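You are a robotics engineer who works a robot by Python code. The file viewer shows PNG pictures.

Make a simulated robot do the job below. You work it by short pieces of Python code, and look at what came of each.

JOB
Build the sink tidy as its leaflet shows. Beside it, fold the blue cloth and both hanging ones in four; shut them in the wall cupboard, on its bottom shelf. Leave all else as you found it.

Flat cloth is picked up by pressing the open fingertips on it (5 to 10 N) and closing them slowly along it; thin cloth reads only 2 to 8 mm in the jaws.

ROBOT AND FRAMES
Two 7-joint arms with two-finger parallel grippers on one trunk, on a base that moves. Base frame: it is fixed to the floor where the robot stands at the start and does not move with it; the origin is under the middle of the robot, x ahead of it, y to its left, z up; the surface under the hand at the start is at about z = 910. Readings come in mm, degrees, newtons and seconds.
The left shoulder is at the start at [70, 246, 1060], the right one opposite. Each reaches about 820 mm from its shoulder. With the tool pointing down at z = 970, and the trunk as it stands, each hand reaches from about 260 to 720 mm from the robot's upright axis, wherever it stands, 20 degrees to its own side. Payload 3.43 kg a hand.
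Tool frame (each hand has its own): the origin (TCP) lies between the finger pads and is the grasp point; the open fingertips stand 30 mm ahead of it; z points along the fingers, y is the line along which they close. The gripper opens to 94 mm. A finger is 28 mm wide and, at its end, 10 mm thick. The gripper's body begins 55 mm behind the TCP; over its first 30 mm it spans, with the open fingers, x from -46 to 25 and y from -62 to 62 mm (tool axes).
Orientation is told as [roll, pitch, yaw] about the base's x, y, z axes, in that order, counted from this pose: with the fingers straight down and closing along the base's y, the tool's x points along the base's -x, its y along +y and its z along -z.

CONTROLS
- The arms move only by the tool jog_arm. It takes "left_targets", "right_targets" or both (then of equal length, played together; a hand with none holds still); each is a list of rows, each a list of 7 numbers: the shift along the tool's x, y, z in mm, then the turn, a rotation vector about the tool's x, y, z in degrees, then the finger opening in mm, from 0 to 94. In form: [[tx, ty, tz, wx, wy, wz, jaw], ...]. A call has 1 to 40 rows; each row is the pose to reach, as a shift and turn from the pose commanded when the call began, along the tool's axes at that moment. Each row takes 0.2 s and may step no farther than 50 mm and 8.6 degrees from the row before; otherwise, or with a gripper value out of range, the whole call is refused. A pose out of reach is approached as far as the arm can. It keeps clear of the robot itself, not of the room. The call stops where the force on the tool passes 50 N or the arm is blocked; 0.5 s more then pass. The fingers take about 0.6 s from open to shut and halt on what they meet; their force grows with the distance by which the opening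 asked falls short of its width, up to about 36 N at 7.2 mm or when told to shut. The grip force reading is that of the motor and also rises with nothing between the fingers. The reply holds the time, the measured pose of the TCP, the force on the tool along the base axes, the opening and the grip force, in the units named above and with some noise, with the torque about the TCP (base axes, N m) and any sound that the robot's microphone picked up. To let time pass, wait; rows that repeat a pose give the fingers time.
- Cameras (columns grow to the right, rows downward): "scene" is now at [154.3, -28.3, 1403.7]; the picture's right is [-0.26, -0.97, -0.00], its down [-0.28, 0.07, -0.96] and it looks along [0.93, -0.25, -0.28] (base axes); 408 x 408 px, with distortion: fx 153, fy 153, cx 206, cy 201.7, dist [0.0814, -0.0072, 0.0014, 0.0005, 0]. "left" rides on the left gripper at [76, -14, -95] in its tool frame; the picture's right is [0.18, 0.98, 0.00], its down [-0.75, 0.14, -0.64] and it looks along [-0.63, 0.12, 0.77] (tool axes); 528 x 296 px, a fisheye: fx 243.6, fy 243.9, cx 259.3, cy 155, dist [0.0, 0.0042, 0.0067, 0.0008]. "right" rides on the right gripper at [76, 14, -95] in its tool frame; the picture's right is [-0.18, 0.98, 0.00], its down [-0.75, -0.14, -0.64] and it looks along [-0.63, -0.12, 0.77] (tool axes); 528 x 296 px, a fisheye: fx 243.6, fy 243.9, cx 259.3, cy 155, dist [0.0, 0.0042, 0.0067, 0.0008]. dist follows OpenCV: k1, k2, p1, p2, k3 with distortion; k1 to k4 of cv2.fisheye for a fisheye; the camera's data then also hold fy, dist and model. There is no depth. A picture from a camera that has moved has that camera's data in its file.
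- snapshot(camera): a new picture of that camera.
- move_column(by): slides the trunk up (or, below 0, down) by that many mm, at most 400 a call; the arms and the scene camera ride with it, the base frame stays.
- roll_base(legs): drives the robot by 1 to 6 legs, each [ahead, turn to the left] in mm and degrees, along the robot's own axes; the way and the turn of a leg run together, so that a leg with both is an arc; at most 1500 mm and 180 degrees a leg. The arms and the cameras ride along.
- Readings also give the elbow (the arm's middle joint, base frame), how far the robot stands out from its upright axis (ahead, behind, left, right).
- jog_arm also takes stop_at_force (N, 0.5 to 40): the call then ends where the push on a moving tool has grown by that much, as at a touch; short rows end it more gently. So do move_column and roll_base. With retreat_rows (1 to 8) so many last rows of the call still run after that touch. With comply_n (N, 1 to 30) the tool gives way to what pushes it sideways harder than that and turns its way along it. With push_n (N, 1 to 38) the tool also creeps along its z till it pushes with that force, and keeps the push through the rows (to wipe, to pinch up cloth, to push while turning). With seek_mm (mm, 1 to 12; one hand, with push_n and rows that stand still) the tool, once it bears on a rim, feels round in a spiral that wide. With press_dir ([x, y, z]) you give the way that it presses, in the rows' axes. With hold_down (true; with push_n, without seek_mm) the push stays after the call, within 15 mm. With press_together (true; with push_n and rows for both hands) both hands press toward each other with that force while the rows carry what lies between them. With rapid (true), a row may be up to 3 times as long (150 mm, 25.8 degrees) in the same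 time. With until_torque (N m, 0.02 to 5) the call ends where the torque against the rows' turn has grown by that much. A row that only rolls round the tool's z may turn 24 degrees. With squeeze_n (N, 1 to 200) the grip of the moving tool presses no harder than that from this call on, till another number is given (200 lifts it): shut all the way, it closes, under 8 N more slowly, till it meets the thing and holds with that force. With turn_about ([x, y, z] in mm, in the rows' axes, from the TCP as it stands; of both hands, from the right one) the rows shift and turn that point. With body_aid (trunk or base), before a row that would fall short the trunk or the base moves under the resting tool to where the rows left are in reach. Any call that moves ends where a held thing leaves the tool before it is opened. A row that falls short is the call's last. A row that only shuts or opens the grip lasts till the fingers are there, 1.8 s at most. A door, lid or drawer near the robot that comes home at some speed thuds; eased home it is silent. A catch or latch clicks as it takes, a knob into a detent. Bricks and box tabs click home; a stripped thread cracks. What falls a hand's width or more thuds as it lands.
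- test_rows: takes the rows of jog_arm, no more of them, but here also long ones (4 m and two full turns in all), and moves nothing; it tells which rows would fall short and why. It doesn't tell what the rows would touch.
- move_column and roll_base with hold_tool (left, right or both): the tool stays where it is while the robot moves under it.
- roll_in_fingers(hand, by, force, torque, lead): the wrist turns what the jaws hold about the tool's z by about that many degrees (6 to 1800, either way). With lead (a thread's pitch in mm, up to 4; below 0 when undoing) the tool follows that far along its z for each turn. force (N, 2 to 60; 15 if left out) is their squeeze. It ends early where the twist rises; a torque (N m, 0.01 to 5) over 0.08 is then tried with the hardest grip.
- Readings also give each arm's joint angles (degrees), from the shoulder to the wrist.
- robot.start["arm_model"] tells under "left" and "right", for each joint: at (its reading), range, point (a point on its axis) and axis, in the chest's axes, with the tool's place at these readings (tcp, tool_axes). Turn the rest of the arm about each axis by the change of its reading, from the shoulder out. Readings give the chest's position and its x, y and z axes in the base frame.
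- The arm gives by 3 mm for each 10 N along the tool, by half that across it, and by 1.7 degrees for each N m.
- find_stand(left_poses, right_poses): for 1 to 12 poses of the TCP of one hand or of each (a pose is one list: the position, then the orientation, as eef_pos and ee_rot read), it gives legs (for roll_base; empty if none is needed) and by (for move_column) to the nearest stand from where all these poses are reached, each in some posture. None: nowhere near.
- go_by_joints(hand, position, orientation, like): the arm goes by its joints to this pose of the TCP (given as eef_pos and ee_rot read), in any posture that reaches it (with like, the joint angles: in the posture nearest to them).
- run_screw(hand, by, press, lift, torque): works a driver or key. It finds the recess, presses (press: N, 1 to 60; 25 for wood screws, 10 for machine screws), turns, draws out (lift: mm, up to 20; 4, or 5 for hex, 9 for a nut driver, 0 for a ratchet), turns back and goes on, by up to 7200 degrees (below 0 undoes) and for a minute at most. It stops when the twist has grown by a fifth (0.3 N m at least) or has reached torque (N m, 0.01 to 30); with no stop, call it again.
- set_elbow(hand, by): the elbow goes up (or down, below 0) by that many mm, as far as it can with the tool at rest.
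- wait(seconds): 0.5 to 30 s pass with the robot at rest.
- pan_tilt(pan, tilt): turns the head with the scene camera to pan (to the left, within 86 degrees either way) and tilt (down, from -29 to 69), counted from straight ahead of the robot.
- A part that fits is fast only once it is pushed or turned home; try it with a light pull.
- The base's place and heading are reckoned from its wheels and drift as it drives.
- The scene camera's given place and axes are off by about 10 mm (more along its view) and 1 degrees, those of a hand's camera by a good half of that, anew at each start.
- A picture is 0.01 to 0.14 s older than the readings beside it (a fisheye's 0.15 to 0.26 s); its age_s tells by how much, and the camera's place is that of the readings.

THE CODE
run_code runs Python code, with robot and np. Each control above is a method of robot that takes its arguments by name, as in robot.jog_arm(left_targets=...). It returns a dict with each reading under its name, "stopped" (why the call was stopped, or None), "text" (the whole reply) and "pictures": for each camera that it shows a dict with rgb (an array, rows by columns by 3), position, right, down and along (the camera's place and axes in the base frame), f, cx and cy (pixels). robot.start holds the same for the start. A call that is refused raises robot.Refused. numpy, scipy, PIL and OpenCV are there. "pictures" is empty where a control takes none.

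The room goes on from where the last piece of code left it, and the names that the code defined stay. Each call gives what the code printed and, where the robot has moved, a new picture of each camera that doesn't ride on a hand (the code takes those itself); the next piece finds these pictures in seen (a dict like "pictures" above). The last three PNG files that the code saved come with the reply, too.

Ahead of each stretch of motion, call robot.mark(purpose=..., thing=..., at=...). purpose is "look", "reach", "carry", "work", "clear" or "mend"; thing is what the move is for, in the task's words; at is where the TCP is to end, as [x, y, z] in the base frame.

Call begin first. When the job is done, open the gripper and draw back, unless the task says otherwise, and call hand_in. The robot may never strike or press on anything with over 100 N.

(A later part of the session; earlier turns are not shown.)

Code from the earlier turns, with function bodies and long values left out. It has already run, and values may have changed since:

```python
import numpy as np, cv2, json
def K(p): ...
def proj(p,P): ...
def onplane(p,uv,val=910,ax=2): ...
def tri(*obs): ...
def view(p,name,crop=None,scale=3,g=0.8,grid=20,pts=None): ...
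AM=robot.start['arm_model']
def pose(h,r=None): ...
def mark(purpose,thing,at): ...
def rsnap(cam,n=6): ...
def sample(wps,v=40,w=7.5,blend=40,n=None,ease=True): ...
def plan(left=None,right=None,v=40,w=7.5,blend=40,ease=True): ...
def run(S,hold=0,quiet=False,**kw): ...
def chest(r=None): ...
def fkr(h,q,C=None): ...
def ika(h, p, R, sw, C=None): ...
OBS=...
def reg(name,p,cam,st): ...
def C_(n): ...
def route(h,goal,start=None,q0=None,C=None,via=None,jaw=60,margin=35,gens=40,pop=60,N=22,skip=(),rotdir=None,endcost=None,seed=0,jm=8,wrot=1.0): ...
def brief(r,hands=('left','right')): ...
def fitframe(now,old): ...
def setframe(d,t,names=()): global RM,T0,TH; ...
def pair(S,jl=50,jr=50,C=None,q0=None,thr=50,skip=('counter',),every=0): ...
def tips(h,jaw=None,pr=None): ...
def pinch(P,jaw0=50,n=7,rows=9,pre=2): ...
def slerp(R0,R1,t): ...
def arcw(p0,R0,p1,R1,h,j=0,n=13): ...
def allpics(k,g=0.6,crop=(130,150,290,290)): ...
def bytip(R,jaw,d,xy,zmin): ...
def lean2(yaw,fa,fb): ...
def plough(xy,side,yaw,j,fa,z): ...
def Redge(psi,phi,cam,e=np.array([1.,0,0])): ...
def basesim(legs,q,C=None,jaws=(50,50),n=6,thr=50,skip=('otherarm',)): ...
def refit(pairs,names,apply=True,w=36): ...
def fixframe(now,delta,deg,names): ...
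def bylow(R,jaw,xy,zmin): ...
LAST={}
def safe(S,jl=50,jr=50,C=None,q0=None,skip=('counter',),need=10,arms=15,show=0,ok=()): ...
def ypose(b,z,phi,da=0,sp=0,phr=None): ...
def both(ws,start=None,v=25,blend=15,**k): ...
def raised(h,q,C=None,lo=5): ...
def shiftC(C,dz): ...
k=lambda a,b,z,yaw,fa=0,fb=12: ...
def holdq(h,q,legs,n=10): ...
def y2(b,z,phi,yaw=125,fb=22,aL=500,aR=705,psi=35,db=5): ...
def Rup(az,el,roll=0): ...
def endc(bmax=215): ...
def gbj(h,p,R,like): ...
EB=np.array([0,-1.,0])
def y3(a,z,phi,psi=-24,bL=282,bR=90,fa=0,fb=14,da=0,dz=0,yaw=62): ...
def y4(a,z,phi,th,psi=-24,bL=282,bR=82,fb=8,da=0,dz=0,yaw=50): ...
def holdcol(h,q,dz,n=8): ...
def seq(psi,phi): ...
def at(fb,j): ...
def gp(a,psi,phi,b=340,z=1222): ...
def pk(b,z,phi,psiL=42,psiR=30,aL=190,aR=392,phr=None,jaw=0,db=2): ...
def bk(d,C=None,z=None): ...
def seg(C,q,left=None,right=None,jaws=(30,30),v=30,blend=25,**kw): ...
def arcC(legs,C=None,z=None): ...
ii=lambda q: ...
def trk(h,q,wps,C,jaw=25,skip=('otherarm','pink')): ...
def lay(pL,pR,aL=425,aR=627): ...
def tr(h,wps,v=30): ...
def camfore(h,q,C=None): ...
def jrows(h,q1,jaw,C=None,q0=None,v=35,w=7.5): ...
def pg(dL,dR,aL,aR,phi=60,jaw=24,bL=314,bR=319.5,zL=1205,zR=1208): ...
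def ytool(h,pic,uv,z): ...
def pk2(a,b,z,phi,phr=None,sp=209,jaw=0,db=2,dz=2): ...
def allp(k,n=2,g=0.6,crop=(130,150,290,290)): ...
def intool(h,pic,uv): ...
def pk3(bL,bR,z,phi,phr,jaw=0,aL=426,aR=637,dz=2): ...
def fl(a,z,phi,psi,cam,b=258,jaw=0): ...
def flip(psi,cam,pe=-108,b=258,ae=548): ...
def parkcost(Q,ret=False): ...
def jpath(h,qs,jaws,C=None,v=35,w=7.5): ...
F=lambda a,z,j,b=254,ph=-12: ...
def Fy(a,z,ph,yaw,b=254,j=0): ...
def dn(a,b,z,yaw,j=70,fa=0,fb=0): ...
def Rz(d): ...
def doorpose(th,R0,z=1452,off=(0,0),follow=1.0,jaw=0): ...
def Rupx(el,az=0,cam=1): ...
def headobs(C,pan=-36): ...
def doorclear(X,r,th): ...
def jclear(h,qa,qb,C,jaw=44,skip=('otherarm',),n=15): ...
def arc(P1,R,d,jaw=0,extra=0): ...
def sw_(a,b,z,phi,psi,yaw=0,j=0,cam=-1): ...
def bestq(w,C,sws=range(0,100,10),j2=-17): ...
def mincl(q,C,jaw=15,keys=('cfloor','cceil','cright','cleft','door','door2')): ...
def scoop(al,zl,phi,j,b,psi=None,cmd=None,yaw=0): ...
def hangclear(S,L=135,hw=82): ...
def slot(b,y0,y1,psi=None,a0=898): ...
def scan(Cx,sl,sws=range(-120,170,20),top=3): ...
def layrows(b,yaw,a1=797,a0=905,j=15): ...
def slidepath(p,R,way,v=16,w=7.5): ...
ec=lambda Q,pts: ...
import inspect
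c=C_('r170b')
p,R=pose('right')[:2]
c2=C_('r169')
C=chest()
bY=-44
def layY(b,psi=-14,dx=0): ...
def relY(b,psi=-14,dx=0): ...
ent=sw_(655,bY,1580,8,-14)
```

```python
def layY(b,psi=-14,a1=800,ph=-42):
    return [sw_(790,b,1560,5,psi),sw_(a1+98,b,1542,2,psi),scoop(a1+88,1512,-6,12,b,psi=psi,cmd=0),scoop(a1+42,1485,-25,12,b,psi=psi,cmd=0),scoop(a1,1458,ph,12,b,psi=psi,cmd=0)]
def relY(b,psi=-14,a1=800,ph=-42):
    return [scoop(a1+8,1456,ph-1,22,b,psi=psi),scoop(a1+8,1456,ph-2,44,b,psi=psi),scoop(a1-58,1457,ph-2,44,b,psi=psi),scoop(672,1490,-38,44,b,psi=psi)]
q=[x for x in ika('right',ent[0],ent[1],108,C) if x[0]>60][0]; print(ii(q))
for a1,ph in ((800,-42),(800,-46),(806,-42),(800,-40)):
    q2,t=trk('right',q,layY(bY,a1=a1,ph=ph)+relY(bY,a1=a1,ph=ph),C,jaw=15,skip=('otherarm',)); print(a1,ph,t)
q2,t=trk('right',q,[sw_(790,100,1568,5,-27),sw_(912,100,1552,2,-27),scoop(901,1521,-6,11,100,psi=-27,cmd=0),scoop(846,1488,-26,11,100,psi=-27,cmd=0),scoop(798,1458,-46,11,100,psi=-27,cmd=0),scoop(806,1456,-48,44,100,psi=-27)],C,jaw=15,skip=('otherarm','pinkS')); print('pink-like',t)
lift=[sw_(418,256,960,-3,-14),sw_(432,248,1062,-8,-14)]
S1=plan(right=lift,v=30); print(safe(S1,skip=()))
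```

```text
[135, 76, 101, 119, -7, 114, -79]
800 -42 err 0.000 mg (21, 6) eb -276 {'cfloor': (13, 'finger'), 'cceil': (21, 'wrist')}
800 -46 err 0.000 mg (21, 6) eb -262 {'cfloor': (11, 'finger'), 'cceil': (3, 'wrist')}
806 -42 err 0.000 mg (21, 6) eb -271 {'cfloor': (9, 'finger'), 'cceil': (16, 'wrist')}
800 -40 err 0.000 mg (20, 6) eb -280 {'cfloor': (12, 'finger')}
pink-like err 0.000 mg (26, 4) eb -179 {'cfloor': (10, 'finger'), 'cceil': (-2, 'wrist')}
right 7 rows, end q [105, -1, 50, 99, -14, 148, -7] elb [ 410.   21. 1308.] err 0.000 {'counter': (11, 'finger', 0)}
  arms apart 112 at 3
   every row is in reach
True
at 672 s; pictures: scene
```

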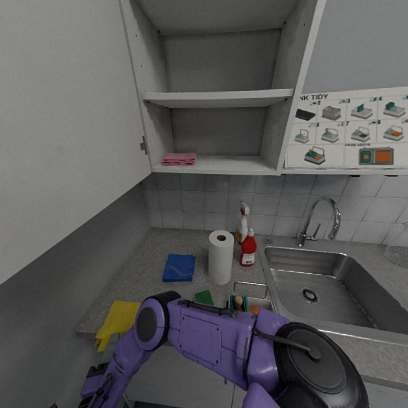

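```python
qL=LAST['right'].copy(); et=fkr('right',q,C)[2][3]; print(et)
res=[]
for seed in (0,1):
    W=route('right',ent,start=lift[-1][:2],q0=qL,via=(500,60,1330),jaw=15,margin=45,seed=seed,endcost=lambda Q,pts:(np.linalg.norm(pts[3]-et,axis=1)/25)**2 if np.ndim(pts[3])==2 and len(pts[3])==len(Q) and len(pts)<12 else (np.linalg.norm(pts[:,3]-et,axis=1)/25)**2)
    W=[(p,R,0) for p,R,j in W]; res.append(W)
    s=sample([lift[-1]]+W,38,7.5,20)
    print(safe({'right':s},q0={'right':qL},skip=(),show=4),hangclear(s,L=100,hw=78))
```

```text
[ 527.5 -331.4 1324.7]
route cost 10.0
    3 [ 451.  200. 1179.] [115, 29, 68, 119, -2, 136, -19] elb [ 505.  -93. 1355.]
    7 [ 509.   97. 1268.] [127, 61, 75, 137, 8, 127, -36] elb [ 541. -254. 1344.]
    11 [ 542.   40. 1400.] [144, 69, 79, 132, 11, 132, -59] elb [ 525. -308. 1357.]
    15 [ 586.   -8. 1532.] [155, 68, 78, 120, 3, 127, -74] elb [ 513. -324. 1370.]
right 19 rows, end q [154, 76, 80, 119, -2, 111, -74] elb [ 517. -346. 1337.] err 0.000 {'door3': (42, 'cam', 9)}
  arms apart 124 at 0
True {}
route cost 10.2
    3 [ 457.  193. 1145.] [109, 33, 68, 121, -4, 133, -14] elb [ 519. -102. 1327.]
    7 [ 518.  104. 1235.] [123, 61, 72, 137, 3, 126, -30] elb [ 545. -246. 1335.]
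    11 [ 536.   44. 1365.] [141, 69, 78, 134, 12, 132, -54] elb [ 529. -305. 1350.]
    15 [ 571.   -8. 1494.] [154, 71, 79, 125, 6, 131, -73] elb [ 515. -330. 1361.]
    19 [ 626.  -51. 1576.] [154, 76, 80, 119, -2, 111, -74] elb [ 517. -346. 1337.]
right 20 rows, end q [154, 76, 80, 119, -2, 111, -74] elb [ 517. -346. 1337.] err 0.000 {'door3': (42, 'cam', 10)}
  arms apart 122 at 0
True {}
at 672 s; pictures: none, as the robot has not moved
```

```python
W=res[0]; qE=None
s=sample([lift[-1]]+W,38,7.5,20); safe({'right':s},q0={'right':qL},skip=()); qE=LAST['right'].copy()
print(trk('right',qE,layY(bY)+relY(bY),C,jaw=15,skip=('otherarm',)))
mark('carry','yellow cloth',layY(bY)[-1][0])
r=run(S1)
allp(171,crop=(70,230,230,390))
```

```text
right 19 rows, end q [154, 76, 80, 119, -2, 111, -74] elb [ 517. -346. 1337.] err 0.000 {'door3': (42, 'cam', 9)}
  arms apart 124 at 0
(array([162. ,  64.5,  71.1,  91.7,  24.6, 133.3, -83. ]), "err 0.000 mg (7, 1) eb -291 {'cfloor': (13, 'finger'), 'cceil': (21, 'wrist')}")
t 673.5 stopped: None
  right p [ 404.4  240.5 1065.8] rpy [ 81.9   1.8 -76.2] F [-0.4  0.5  1.4] T [0.0, 0.0, -0.12] gap 11.8 gf 34.9 elb [ 412.   21. 1308.] q [105.  -0.  50.  99. -14. 148.  -8.]
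  base [  26.5 -138.8] hd 54.7 chest z 1252.3
at 676 s; pictures: scene, a.png, b.png, c.png
```

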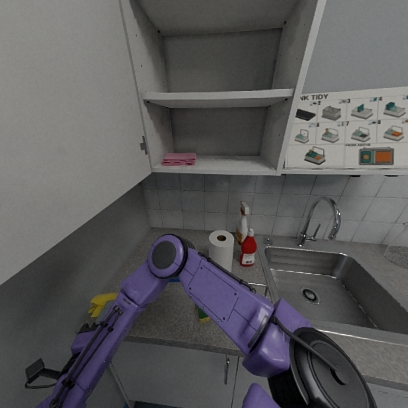

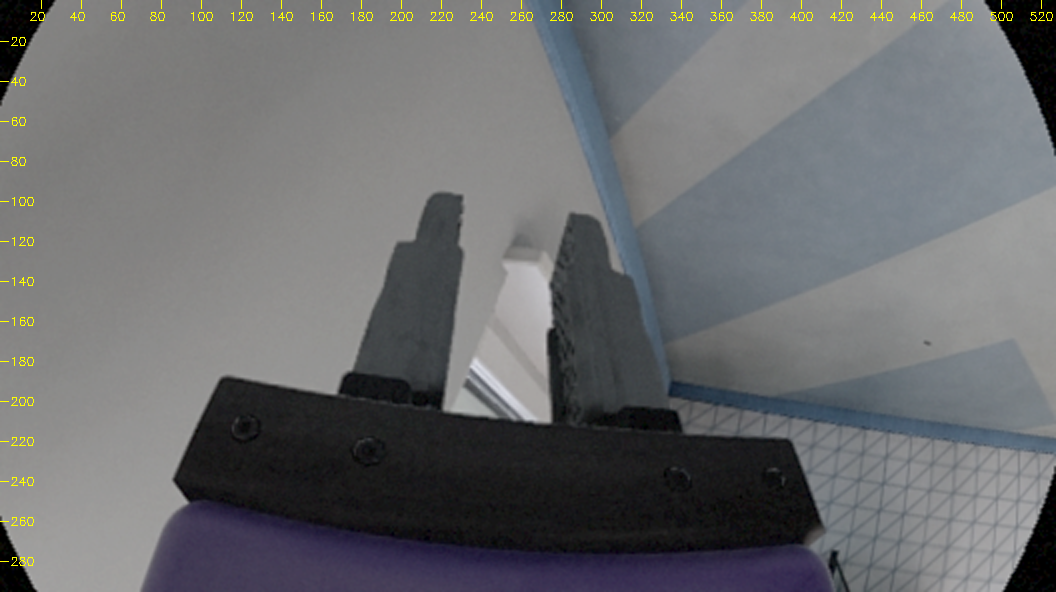

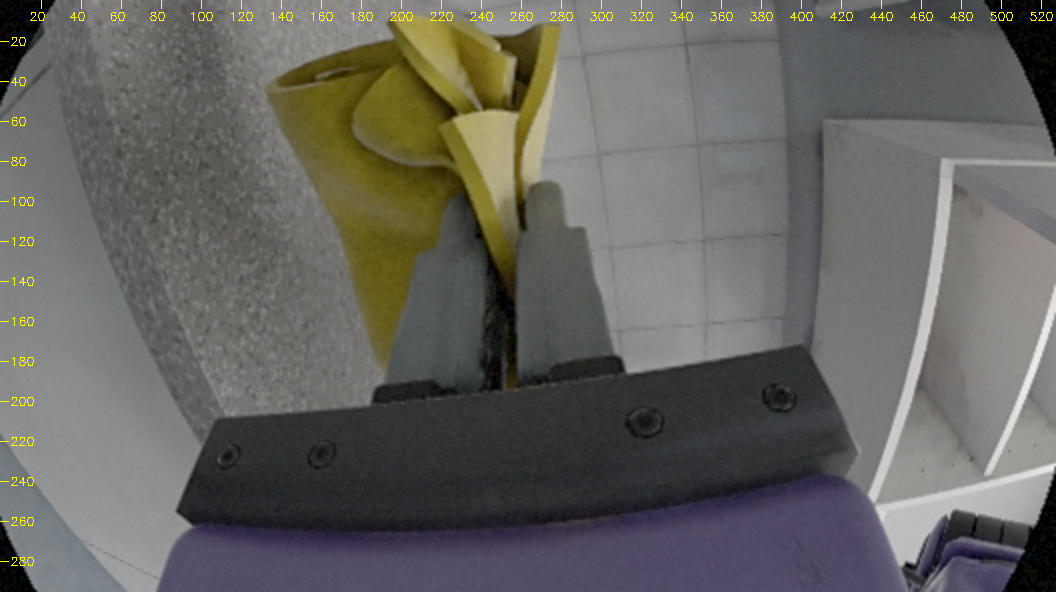

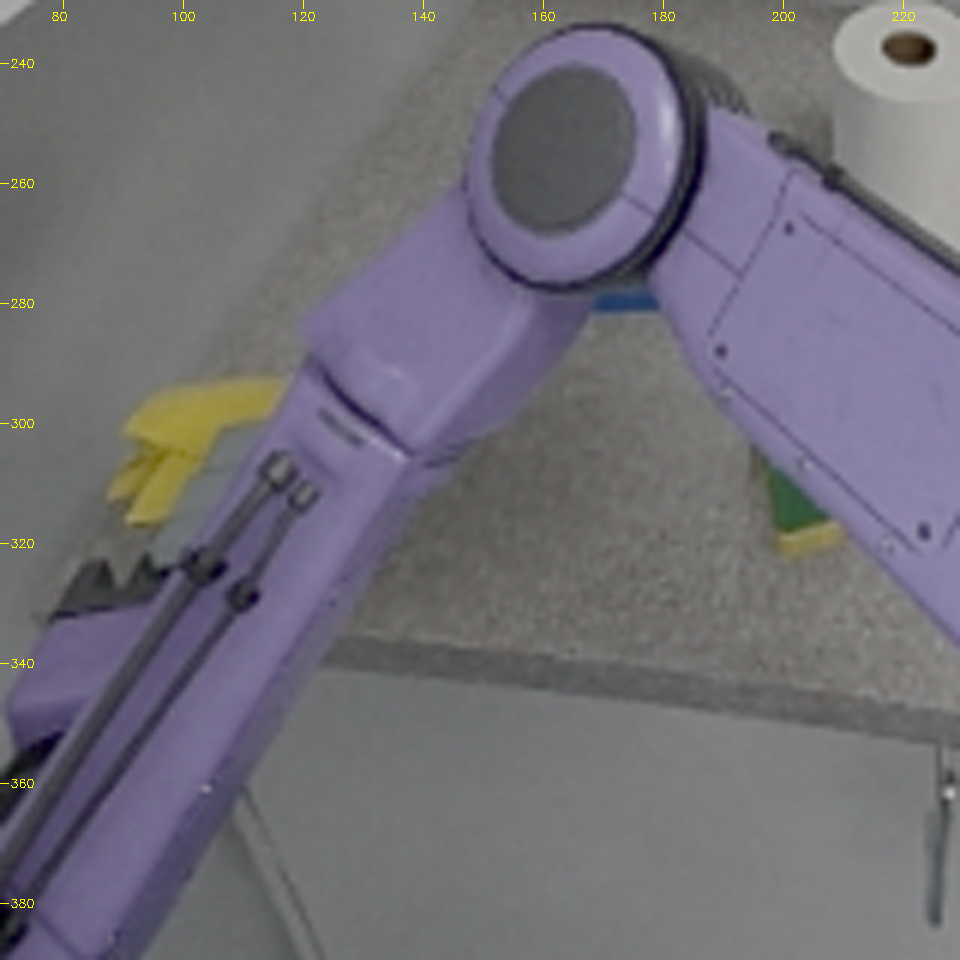

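```python
c=C_('r171'); p,R=pose('right')[:2]; print('tips',p+30*R[:,2])
for b in (305,314,322): print(b,onplane(c,[(134,45),(177,62)],b,1).round())
S2=plan(right=W,v=38); ok=safe(S2,skip=()); print(ok,hangclear(S2['right'],L=100,hw=78))
if ok:
    r=run(S2)
    allp(172,crop=(130,100,290,260))
```

```text
tips [ 433.2  247.7 1061.6]
305 [[ 420.  305.  997.]
 [1914.  305.  174.]]
314 [[ 476.  314.  953.]
 [2655.  314. -247.]]
322 [[ 527.  322.  913.]
 [3313.  322. -621.]]
right 19 rows, end q [154, 76, 80, 119, -2, 111, -75] elb [ 518. -346. 1337.] err 0.000 {'door3': (42, 'cam', 9)}
  arms apart 124 at 0
   every row is in reach
True {}
t 680.1 stopped: None
  right p [ 627.9  -52.4 1574. ] rpy [ 97.4  -1.8 -76.1] F [-1.2  1.3  1.9] T [-0.02, 0.49, -0.25] gap 11.3 gf 33.2 elb [ 517. -348. 1337.] q [156.  76.  79. 119.  -1. 111. -74.]
  base [  26.5 -138.8] hd 54.7 chest z 1252.0
   right off by [ 1.7 -1.2 -1.9]
at 680 s; pictures: scene, a.png, b.png, c.png
```

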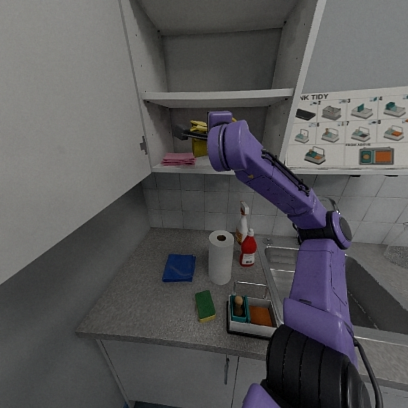

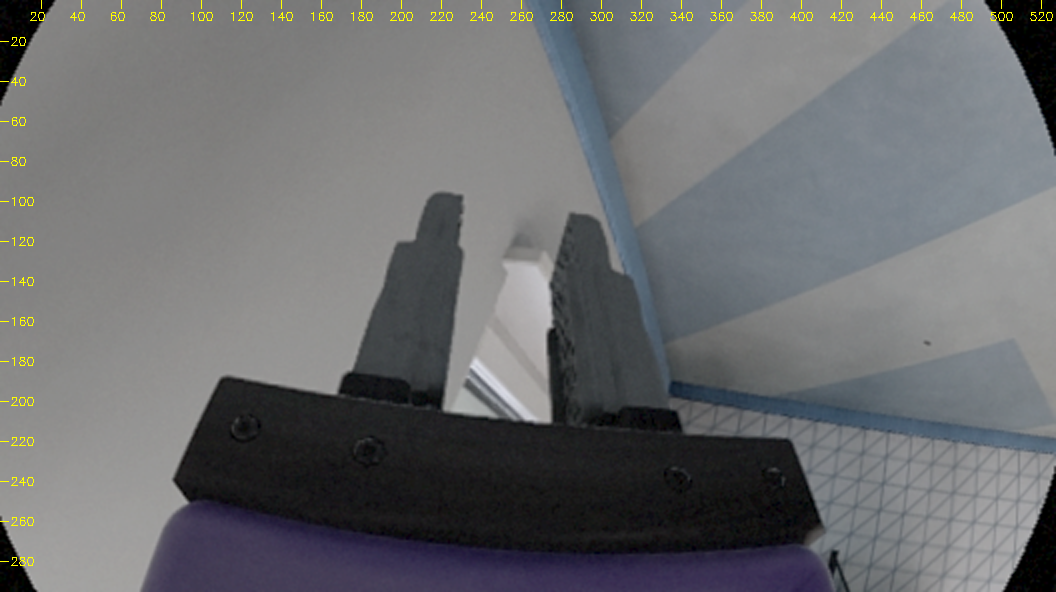

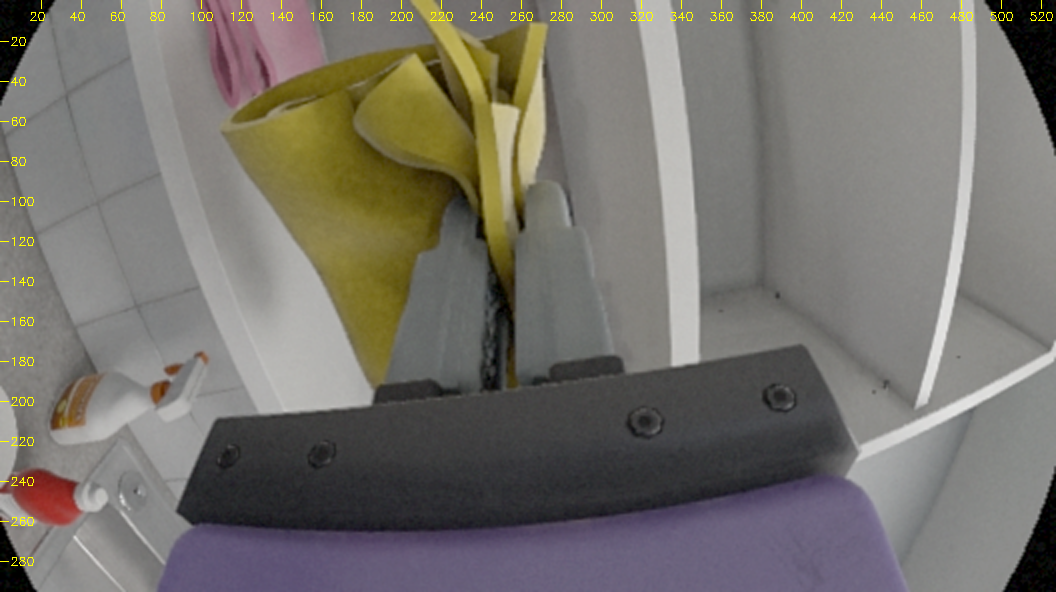

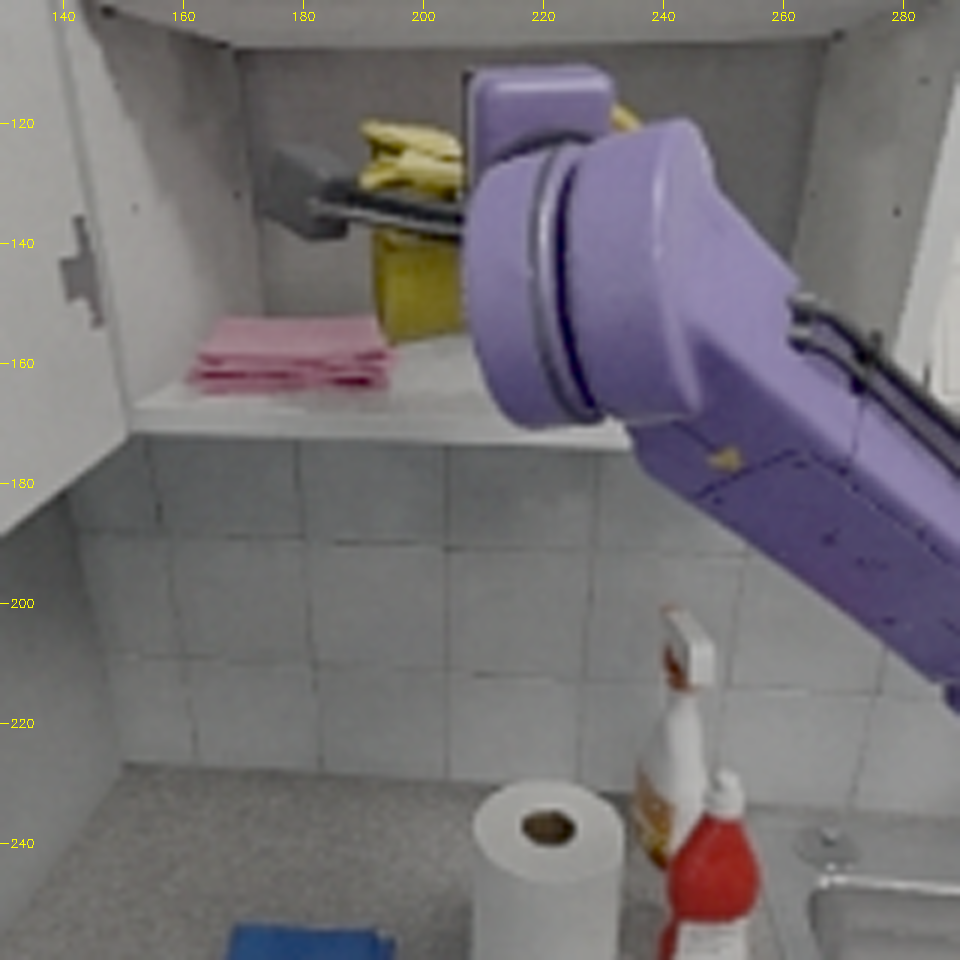

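```python
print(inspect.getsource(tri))
c=C_('r172'); s_=C_('s172'); p,R=pose('right')[:2]; t=p+30*R[:,2]; print('tips',t)
X=tri([(c,(111,65)),(s_,(193.8,156))]); print(X)
view(c,'a.png',crop=(100,0,300,140),scale=5,g=0.5)
```

```text
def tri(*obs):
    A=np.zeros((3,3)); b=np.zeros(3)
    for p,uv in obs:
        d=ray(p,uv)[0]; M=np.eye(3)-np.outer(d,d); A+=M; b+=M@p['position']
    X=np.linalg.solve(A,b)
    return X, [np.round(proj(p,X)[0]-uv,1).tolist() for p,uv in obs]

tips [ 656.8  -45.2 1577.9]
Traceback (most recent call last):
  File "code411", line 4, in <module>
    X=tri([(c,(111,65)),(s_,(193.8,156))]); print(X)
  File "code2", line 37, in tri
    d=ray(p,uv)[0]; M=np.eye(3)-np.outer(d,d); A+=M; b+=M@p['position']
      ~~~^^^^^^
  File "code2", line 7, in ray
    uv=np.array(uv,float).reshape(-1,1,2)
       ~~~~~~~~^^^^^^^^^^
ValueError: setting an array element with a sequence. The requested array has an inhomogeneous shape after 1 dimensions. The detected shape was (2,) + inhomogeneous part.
at 680 s; pictures: none, as the robot has not moved
```

```python
X=tri((c,(111,65)),(s_,(193.8,156))); print(X, X[0]-t)
print(tri((c,(270,11)),(s_,(190.3,120.5))))
view(c,'a.png',crop=(100,0,300,140),scale=5,g=0.5)
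```

```text
(array([ 653.6,    4.2, 1498. ]), [[0.4, 0.6], [-0.1, 0.0]]) [ -3.2  49.4 -79.8]
(array([ 672.3,   12.9, 1597.4]), [[-0.3, 1.2], [-0.3, -0.1]])
at 680 s; pictures: a.png
```

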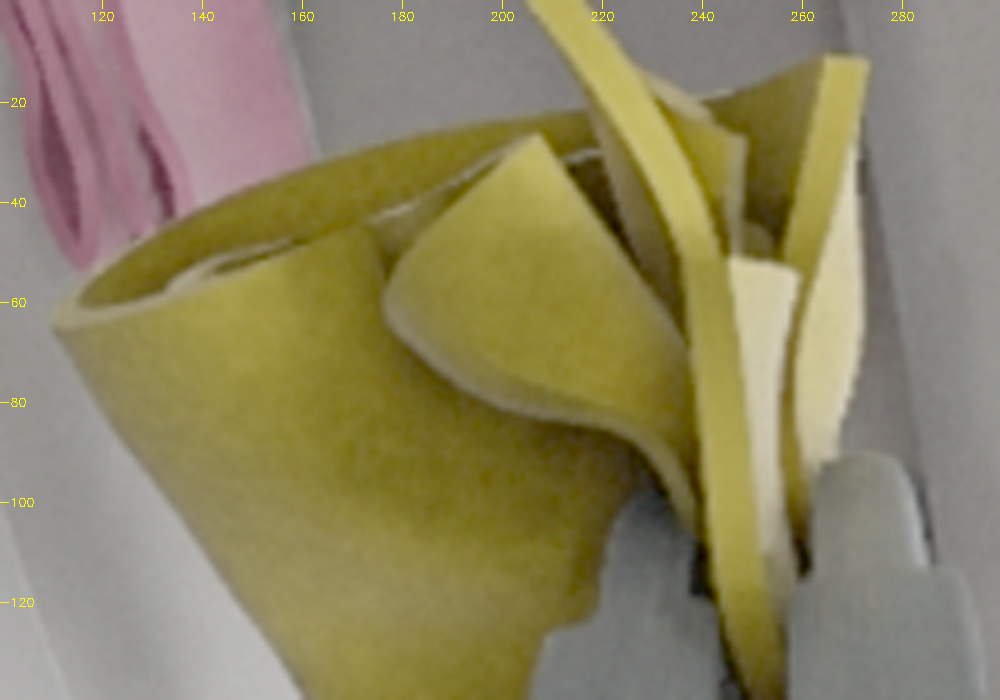

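```python
bY=-43
lay=[sw_(790,bY,1560,5,-14),sw_(906,bY,1541,2,-14),scoop(886,1510,-6,12,bY,cmd=0),scoop(842,1486,-25,12,bY,cmd=0),scoop(793,1471,-41,12,bY,cmd=0),scoop(805,1458,-42,12,bY,cmd=0)]
S3=plan(right=lay,v=22,blend=14); ok=safe(S3,skip=(),ok=('cfloor',)); print(ok)
for p,R,j in S3['right'][-9:]: print(np.round(p+30*R[:,2]))
if ok:
    r=run(S3,stop_at_force=None) if False else run(S3)
    allp(173,crop=(130,100,290,260))
```

```text
right 20 rows, end q [149, 65, 73, 73, 33, 113, -83] elb [ 520. -302. 1374.] err 0.000 {'cfloor': (12, 'finger', 19), 'cceil': (38, 'wrist', 19)}
  arms apart 462 at 18
   every row is in reach
True
[ 894.  -43. 1543.]
[ 894.  -43. 1526.]
[ 878.  -43. 1511.]
[ 863.  -43. 1502.]
[ 846.  -43. 1493.]
[ 827.  -43. 1485.]
[ 806.  -43. 1478.]
[ 805.  -43. 1467.]
[ 809.  -43. 1462.]
t 684.8 stopped: None
  right p [ 787.2  -50.  1483.6] rpy [ 49.5   9.2 -79.4] F [0.6 0.6 2.5] T [-0.08, 0.01, -0.11] gap 11.3 gf 33.3 elb [ 520. -302. 1374.] q [148.  65.  74.  74.  32. 113. -83.]
  base [  26.5 -138.8] hd 54.7 chest z 1252.0
at 685 s; pictures: scene, a.png, b.png, c.png
```

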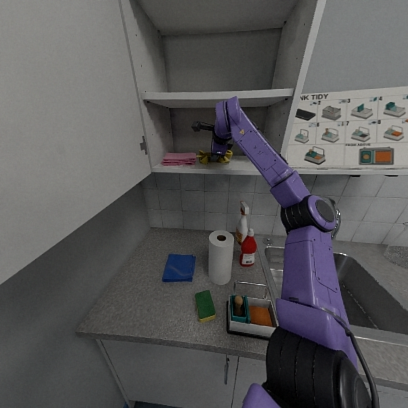

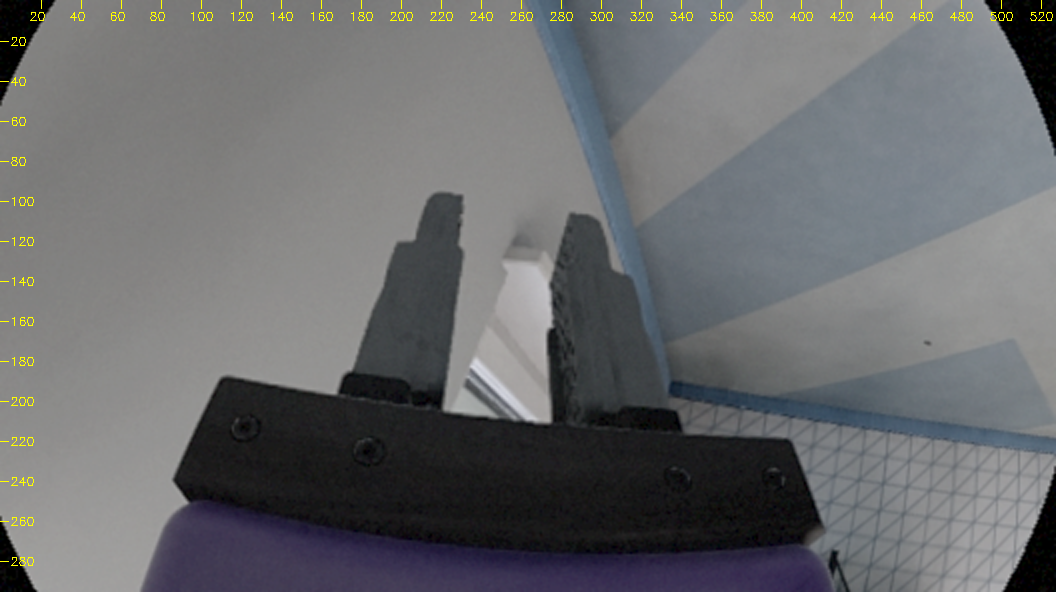

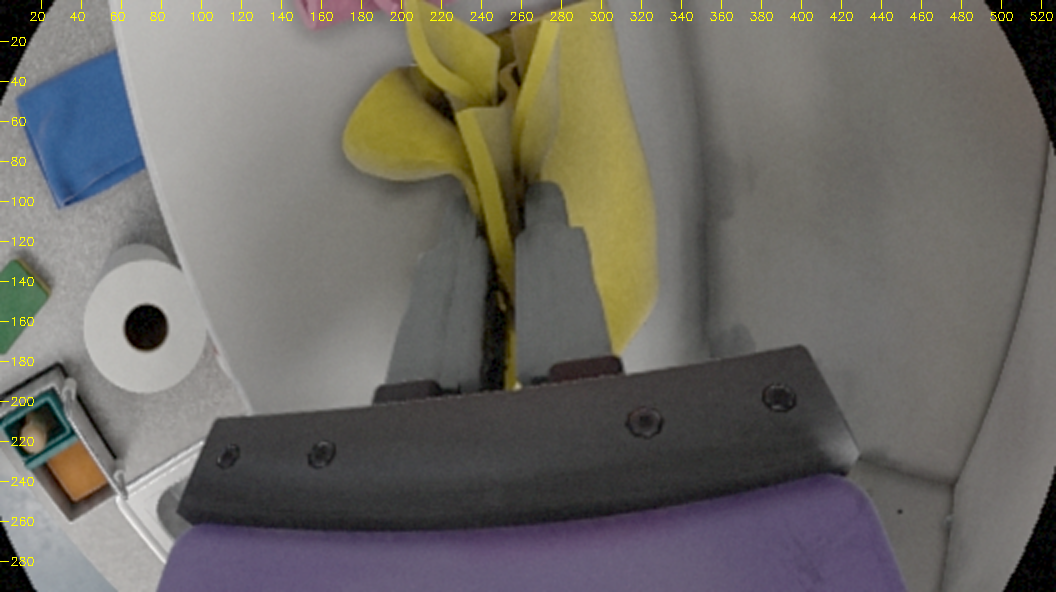

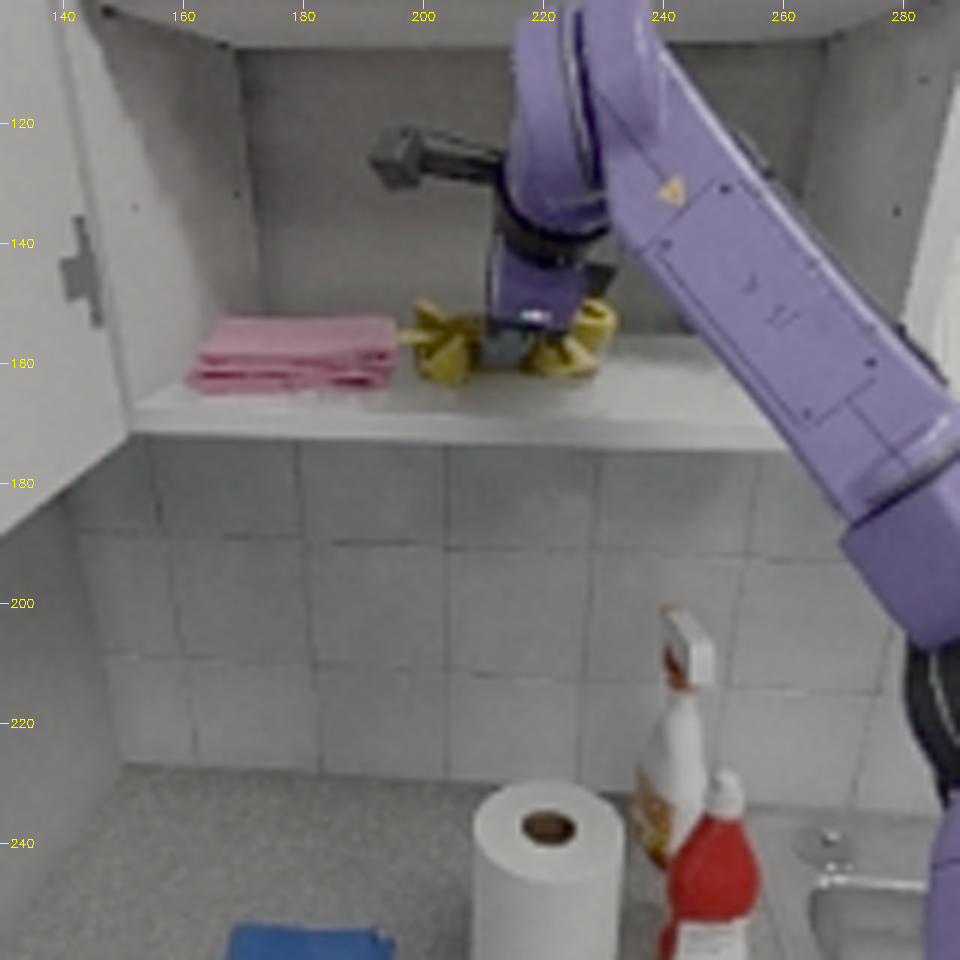

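```python
rel=[scoop(806,1456,-43,24,bY),scoop(805,1456,-44,44,bY),scoop(742,1457,-44,44,bY),scoop(672,1490,-38,44,bY)]
S4=plan(right=rel,v=18); ok=safe(S4,skip=(),ok=('cfloor',),need=8); print(ok)
if ok:
    mark('clear','yellow cloth',rel[-1][0]); r=run(S4)
    allp(174,crop=(130,100,290,260))
```

```text
right 11 rows, end q [162, 64, 71, 92, 25, 133, -83] elb [ 502. -324. 1393.] err 0.000 {'cfloor': (8, 'finger', 2), 'cceil': (25, 'wrist', 1)}
  arms apart 460 at 1
   every row is in reach
True
t 687.5 stopped: None
  right p [ 663.5  -50.3 1525.4] rpy [ 52.6   8.5 -78.9] F [0.6 0.9 1.7] T [-0.1, 0.18, -0.16] gap 42.3 gf 0.0 elb [ 506. -319. 1389.] q [159.  65.  75.  91.  22. 136. -85.]
  base [  26.5 -138.8] hd 54.7 chest z 1252.1
at 687 s; pictures: scene, a.png, b.png, c.png
```

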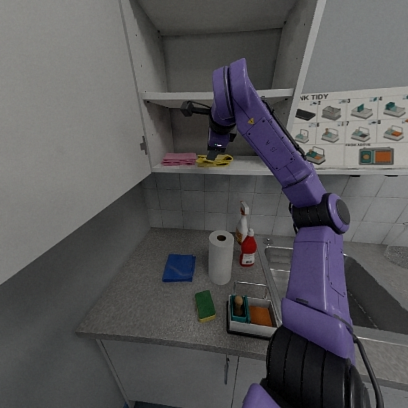

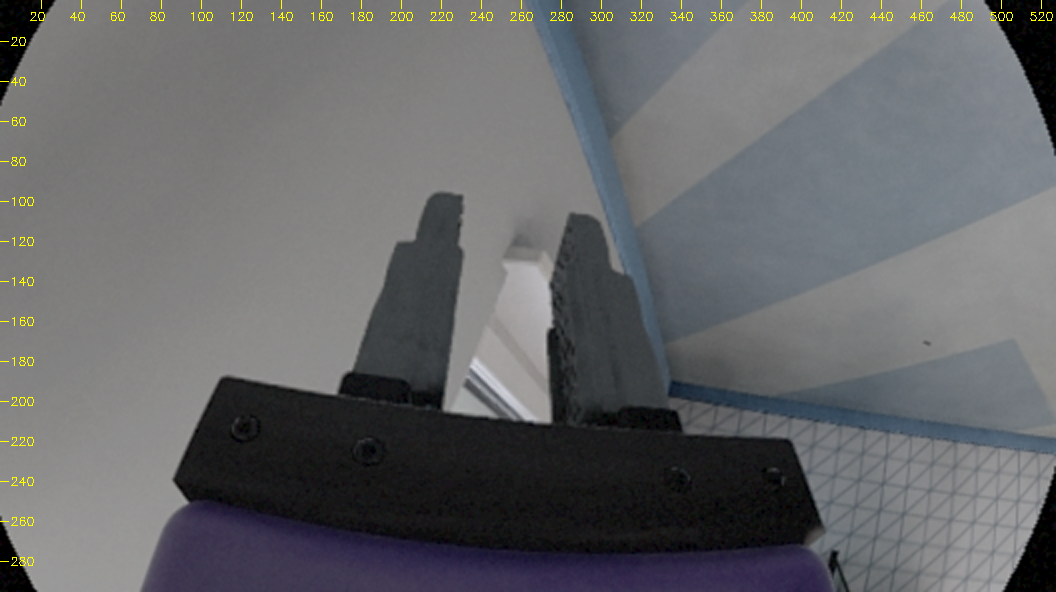

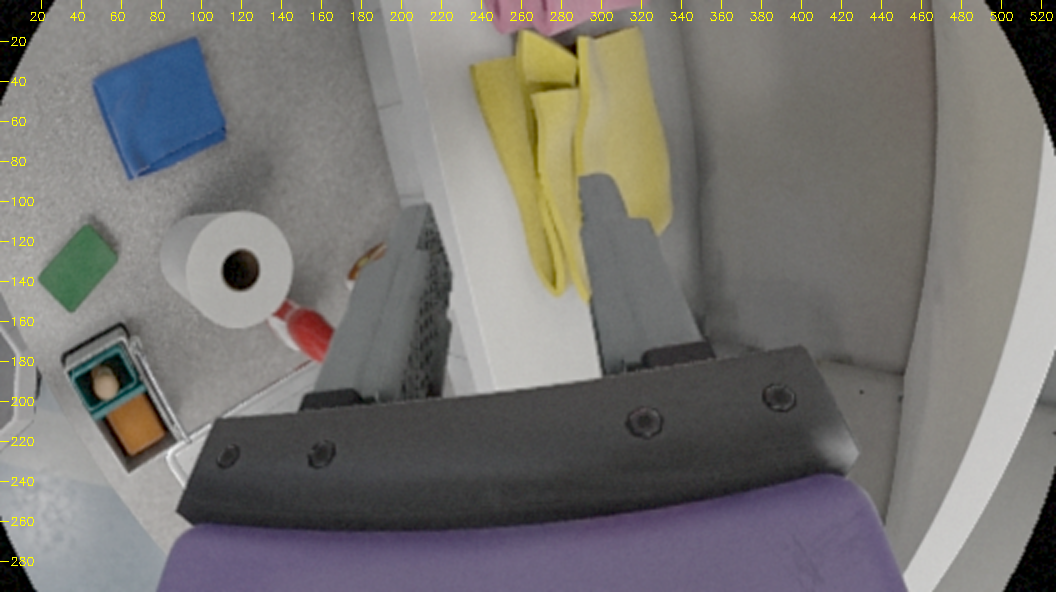

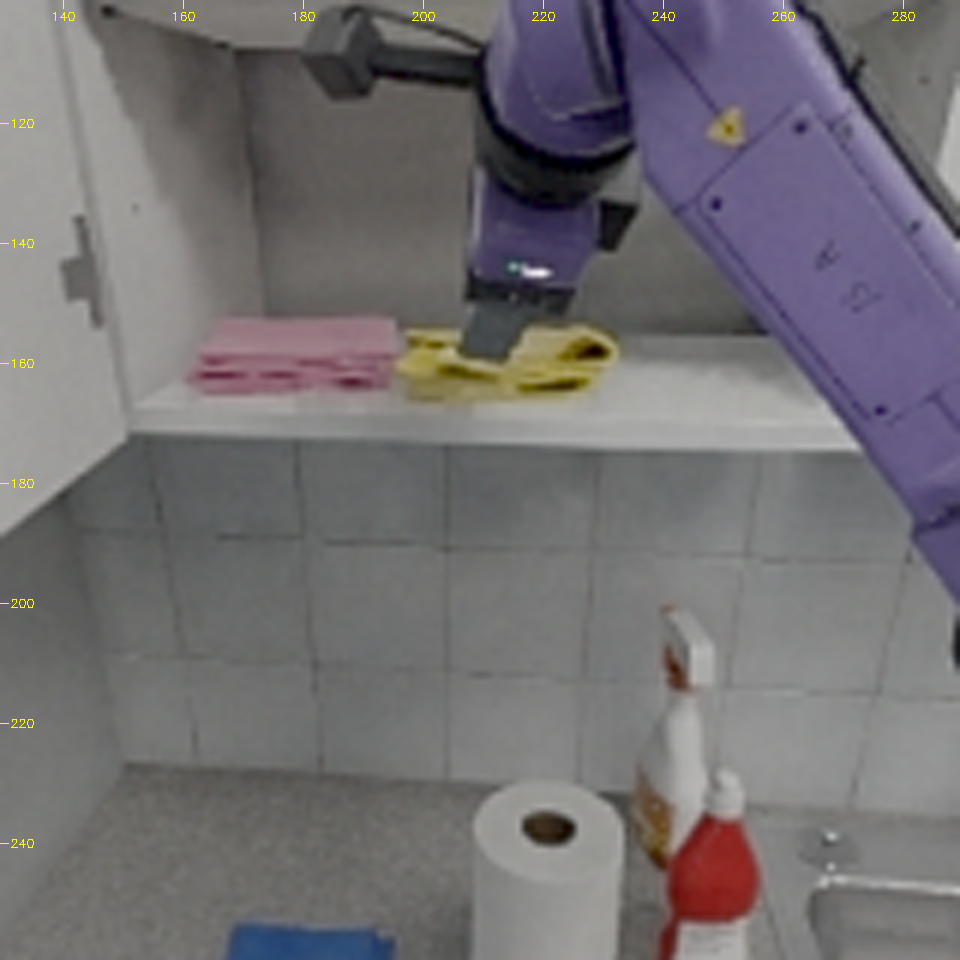

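```python
reg('r174',rsnap('right',6),'right',174); reg('s174',rsnap('scene',6),'scene',174)
c=C_('r174'); s_=C_('s174'); print(c['position'])
view(c,'a.png',crop=(215,0,355,160),scale=6,g=0.7)
view(s_,'b.png',crop=(185,140,245,175),scale=16,g=0.8,grid=5)
for nm,uv in (('L1',(235,33)),('L2',(260,15)),('L3',(266,46)),('L4',(290,19)),('foldL',(318,14)),('r12',(279,147)),('r34',(294,150)),('foldR',(333,112))):
    print(nm,[onplane(c,[uv],z,2)[0].round().tolist() for z in (1444,1452,1460,1470)])
```

```text
[ 584.4   -5.6 1604.3]
L1 [[742.0, 11.0, 1444.0], [735.0, 10.0, 1452.0], [727.0, 9.0, 1460.0], [717.0, 8.0, 1470.0]]
L2 [[782.0, 26.0, 1444.0], [772.0, 25.0, 1452.0], [762.0, 23.0, 1460.0], [750.0, 21.0, 1470.0]]
L3 [[782.0, -6.0, 1444.0], [772.0, -6.0, 1452.0], [762.0, -6.0, 1460.0], [750.0, -6.0, 1470.0]]
L4 [[835.0, 21.0, 1444.0], [822.0, 20.0, 1452.0], [810.0, 19.0, 1460.0], [794.0, 17.0, 1470.0]]
foldL [[910.0, 29.0, 1444.0], [893.0, 28.0, 1452.0], [877.0, 26.0, 1460.0], [857.0, 24.0, 1470.0]]
r12 [[775.0, -117.0, 1444.0], [765.0, -111.0, 1452.0], [756.0, -106.0, 1460.0], [744.0, -99.0, 1470.0]]
r34 [[802.0, -133.0, 1444.0], [791.0, -127.0, 1452.0], [781.0, -121.0, 1460.0], [767.0, -113.0, 1470.0]]
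foldR [[919.0, -121.0, 1444.0], [903.0, -116.0, 1452.0], [886.0, -110.0, 1460.0], [865.0, -103.0, 1470.0]]
at 687 s; pictures: a.png, b.png
```

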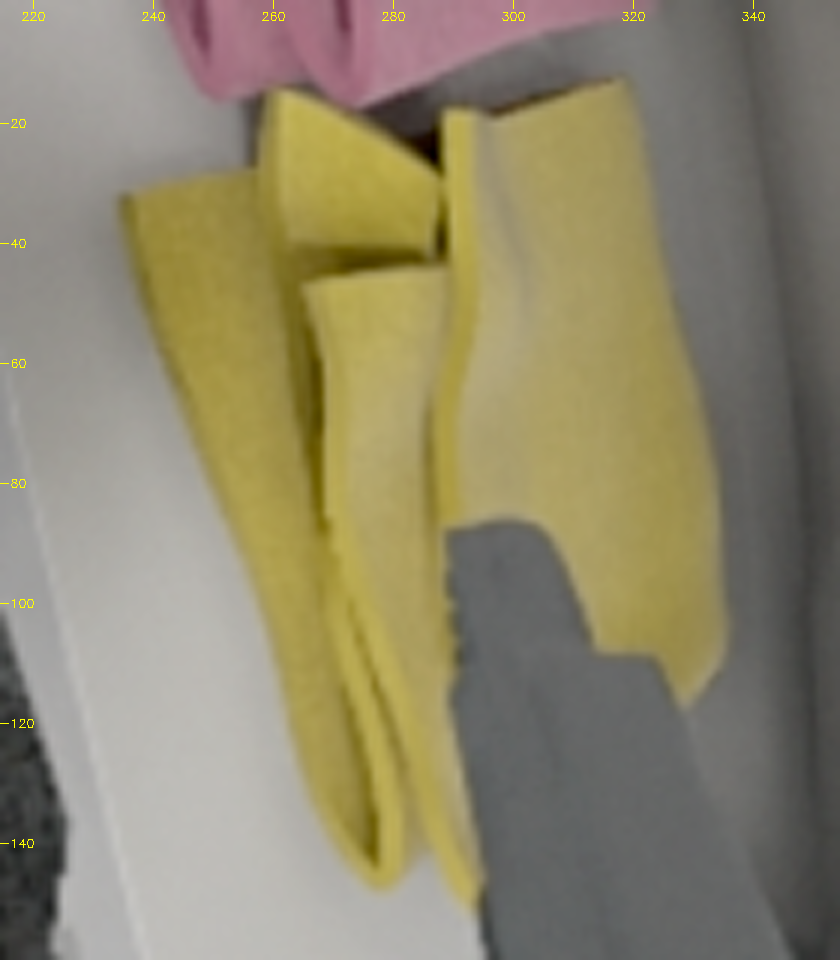

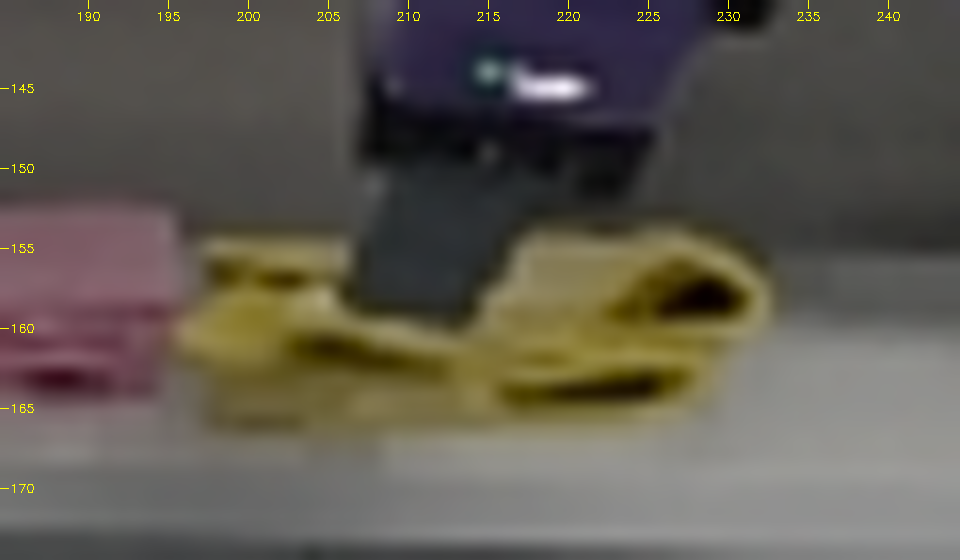

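```python
for nm,uv,us in (('L1',(235,33),(197.3,166.2)),('L2',(260,15),(195.6,160.3)),('L3',(266,46),(202,159.5)),('L4',(290,19),(197.4,154.8)),('r12',(279,147),(228.6,163)),('r34',(294,150),(232.6,158.5)),('pinkR1',(251,16),(194.4,164)),('pinkR2',(274,17),(195.6,159))):
    X,e=tri((c,uv),(s_,us)); print(nm,X.round(),e,'| scene on z',[onplane(s_,[us],a,0)[0].round().tolist() for a in (745,770,800)])
```

```text
L1 [ 743.   10. 1443.] [[0.2, 0.5], [-0.1, 0.0]] | scene on z [[745.0, 10.0, 1443.0], [770.0, 15.0, 1437.0], [800.0, 20.0, 1429.0]]
L2 [ 759.   21. 1462.] [[0.8, 2.2], [-0.5, 0.0]] | scene on z [[745.0, 16.0, 1466.0], [770.0, 20.0, 1460.0], [800.0, 26.0, 1454.0]]
L3 [ 754.   -7. 1467.] [[0.4, 0.8], [-0.2, 0.1]] | scene on z [[745.0, -9.0, 1469.0], [770.0, -6.0, 1464.0], [800.0, -1.0, 1458.0]]
L4 [ 779.   15. 1480.] [[0.3, 0.8], [-0.2, 0.0]] | scene on z [[745.0, 8.0, 1486.0], [770.0, 12.0, 1482.0], [800.0, 17.0, 1476.0]]
r12 [ 766. -111. 1452.] [[-0.0, -0.0], [0.0, 0.0]] | scene on z [[745.0, -111.0, 1456.0], [770.0, -112.0, 1451.0], [800.0, -112.0, 1444.0]]
r34 [ 781. -124. 1463.] [[2.7, 2.6], [-0.8, 0.8]] | scene on z [[745.0, -125.0, 1473.0], [770.0, -126.0, 1468.0], [800.0, -127.0, 1462.0]]
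pinkR1 [ 765.   25. 1447.] [[-0.0, 0.1], [-0.0, 0.0]] | scene on z [[745.0, 21.0, 1451.0], [770.0, 26.0, 1446.0], [800.0, 32.0, 1439.0]]
pinkR2 [ 776.   21. 1464.] [[-0.2, -0.5], [0.1, -0.0]] | scene on z [[745.0, 16.0, 1471.0], [770.0, 20.0, 1466.0], [800.0, 26.0, 1460.0]]
at 687 s; pictures: none, as the robot has not moved
```

```python
view(c,'a.png',crop=(30,5,130,105),scale=9,g=0.9,grid=10)
view(s_,'b.png',crop=(155,245,205,290),scale=18,g=0.8,grid=5)
print(AM['right']['range'], EB)
print(onplane(c,[(46,39),(97,18),(112,66),(65,89)],914).round())
```

```text
[[-66.0, 170.0], [-23.0, 147.0], [-147.0, 147.0], [2.0, 144.0], [-164.0, 164.0], [-164.0, 164.0], [-172.0, 172.0]] [ 0. -1.  0.]
[[623. 173. 914.]
 [770. 192. 914.]
 [781.  47. 914.]
 [638.  32. 914.]]
at 687 s; pictures: a.png, b.png
```

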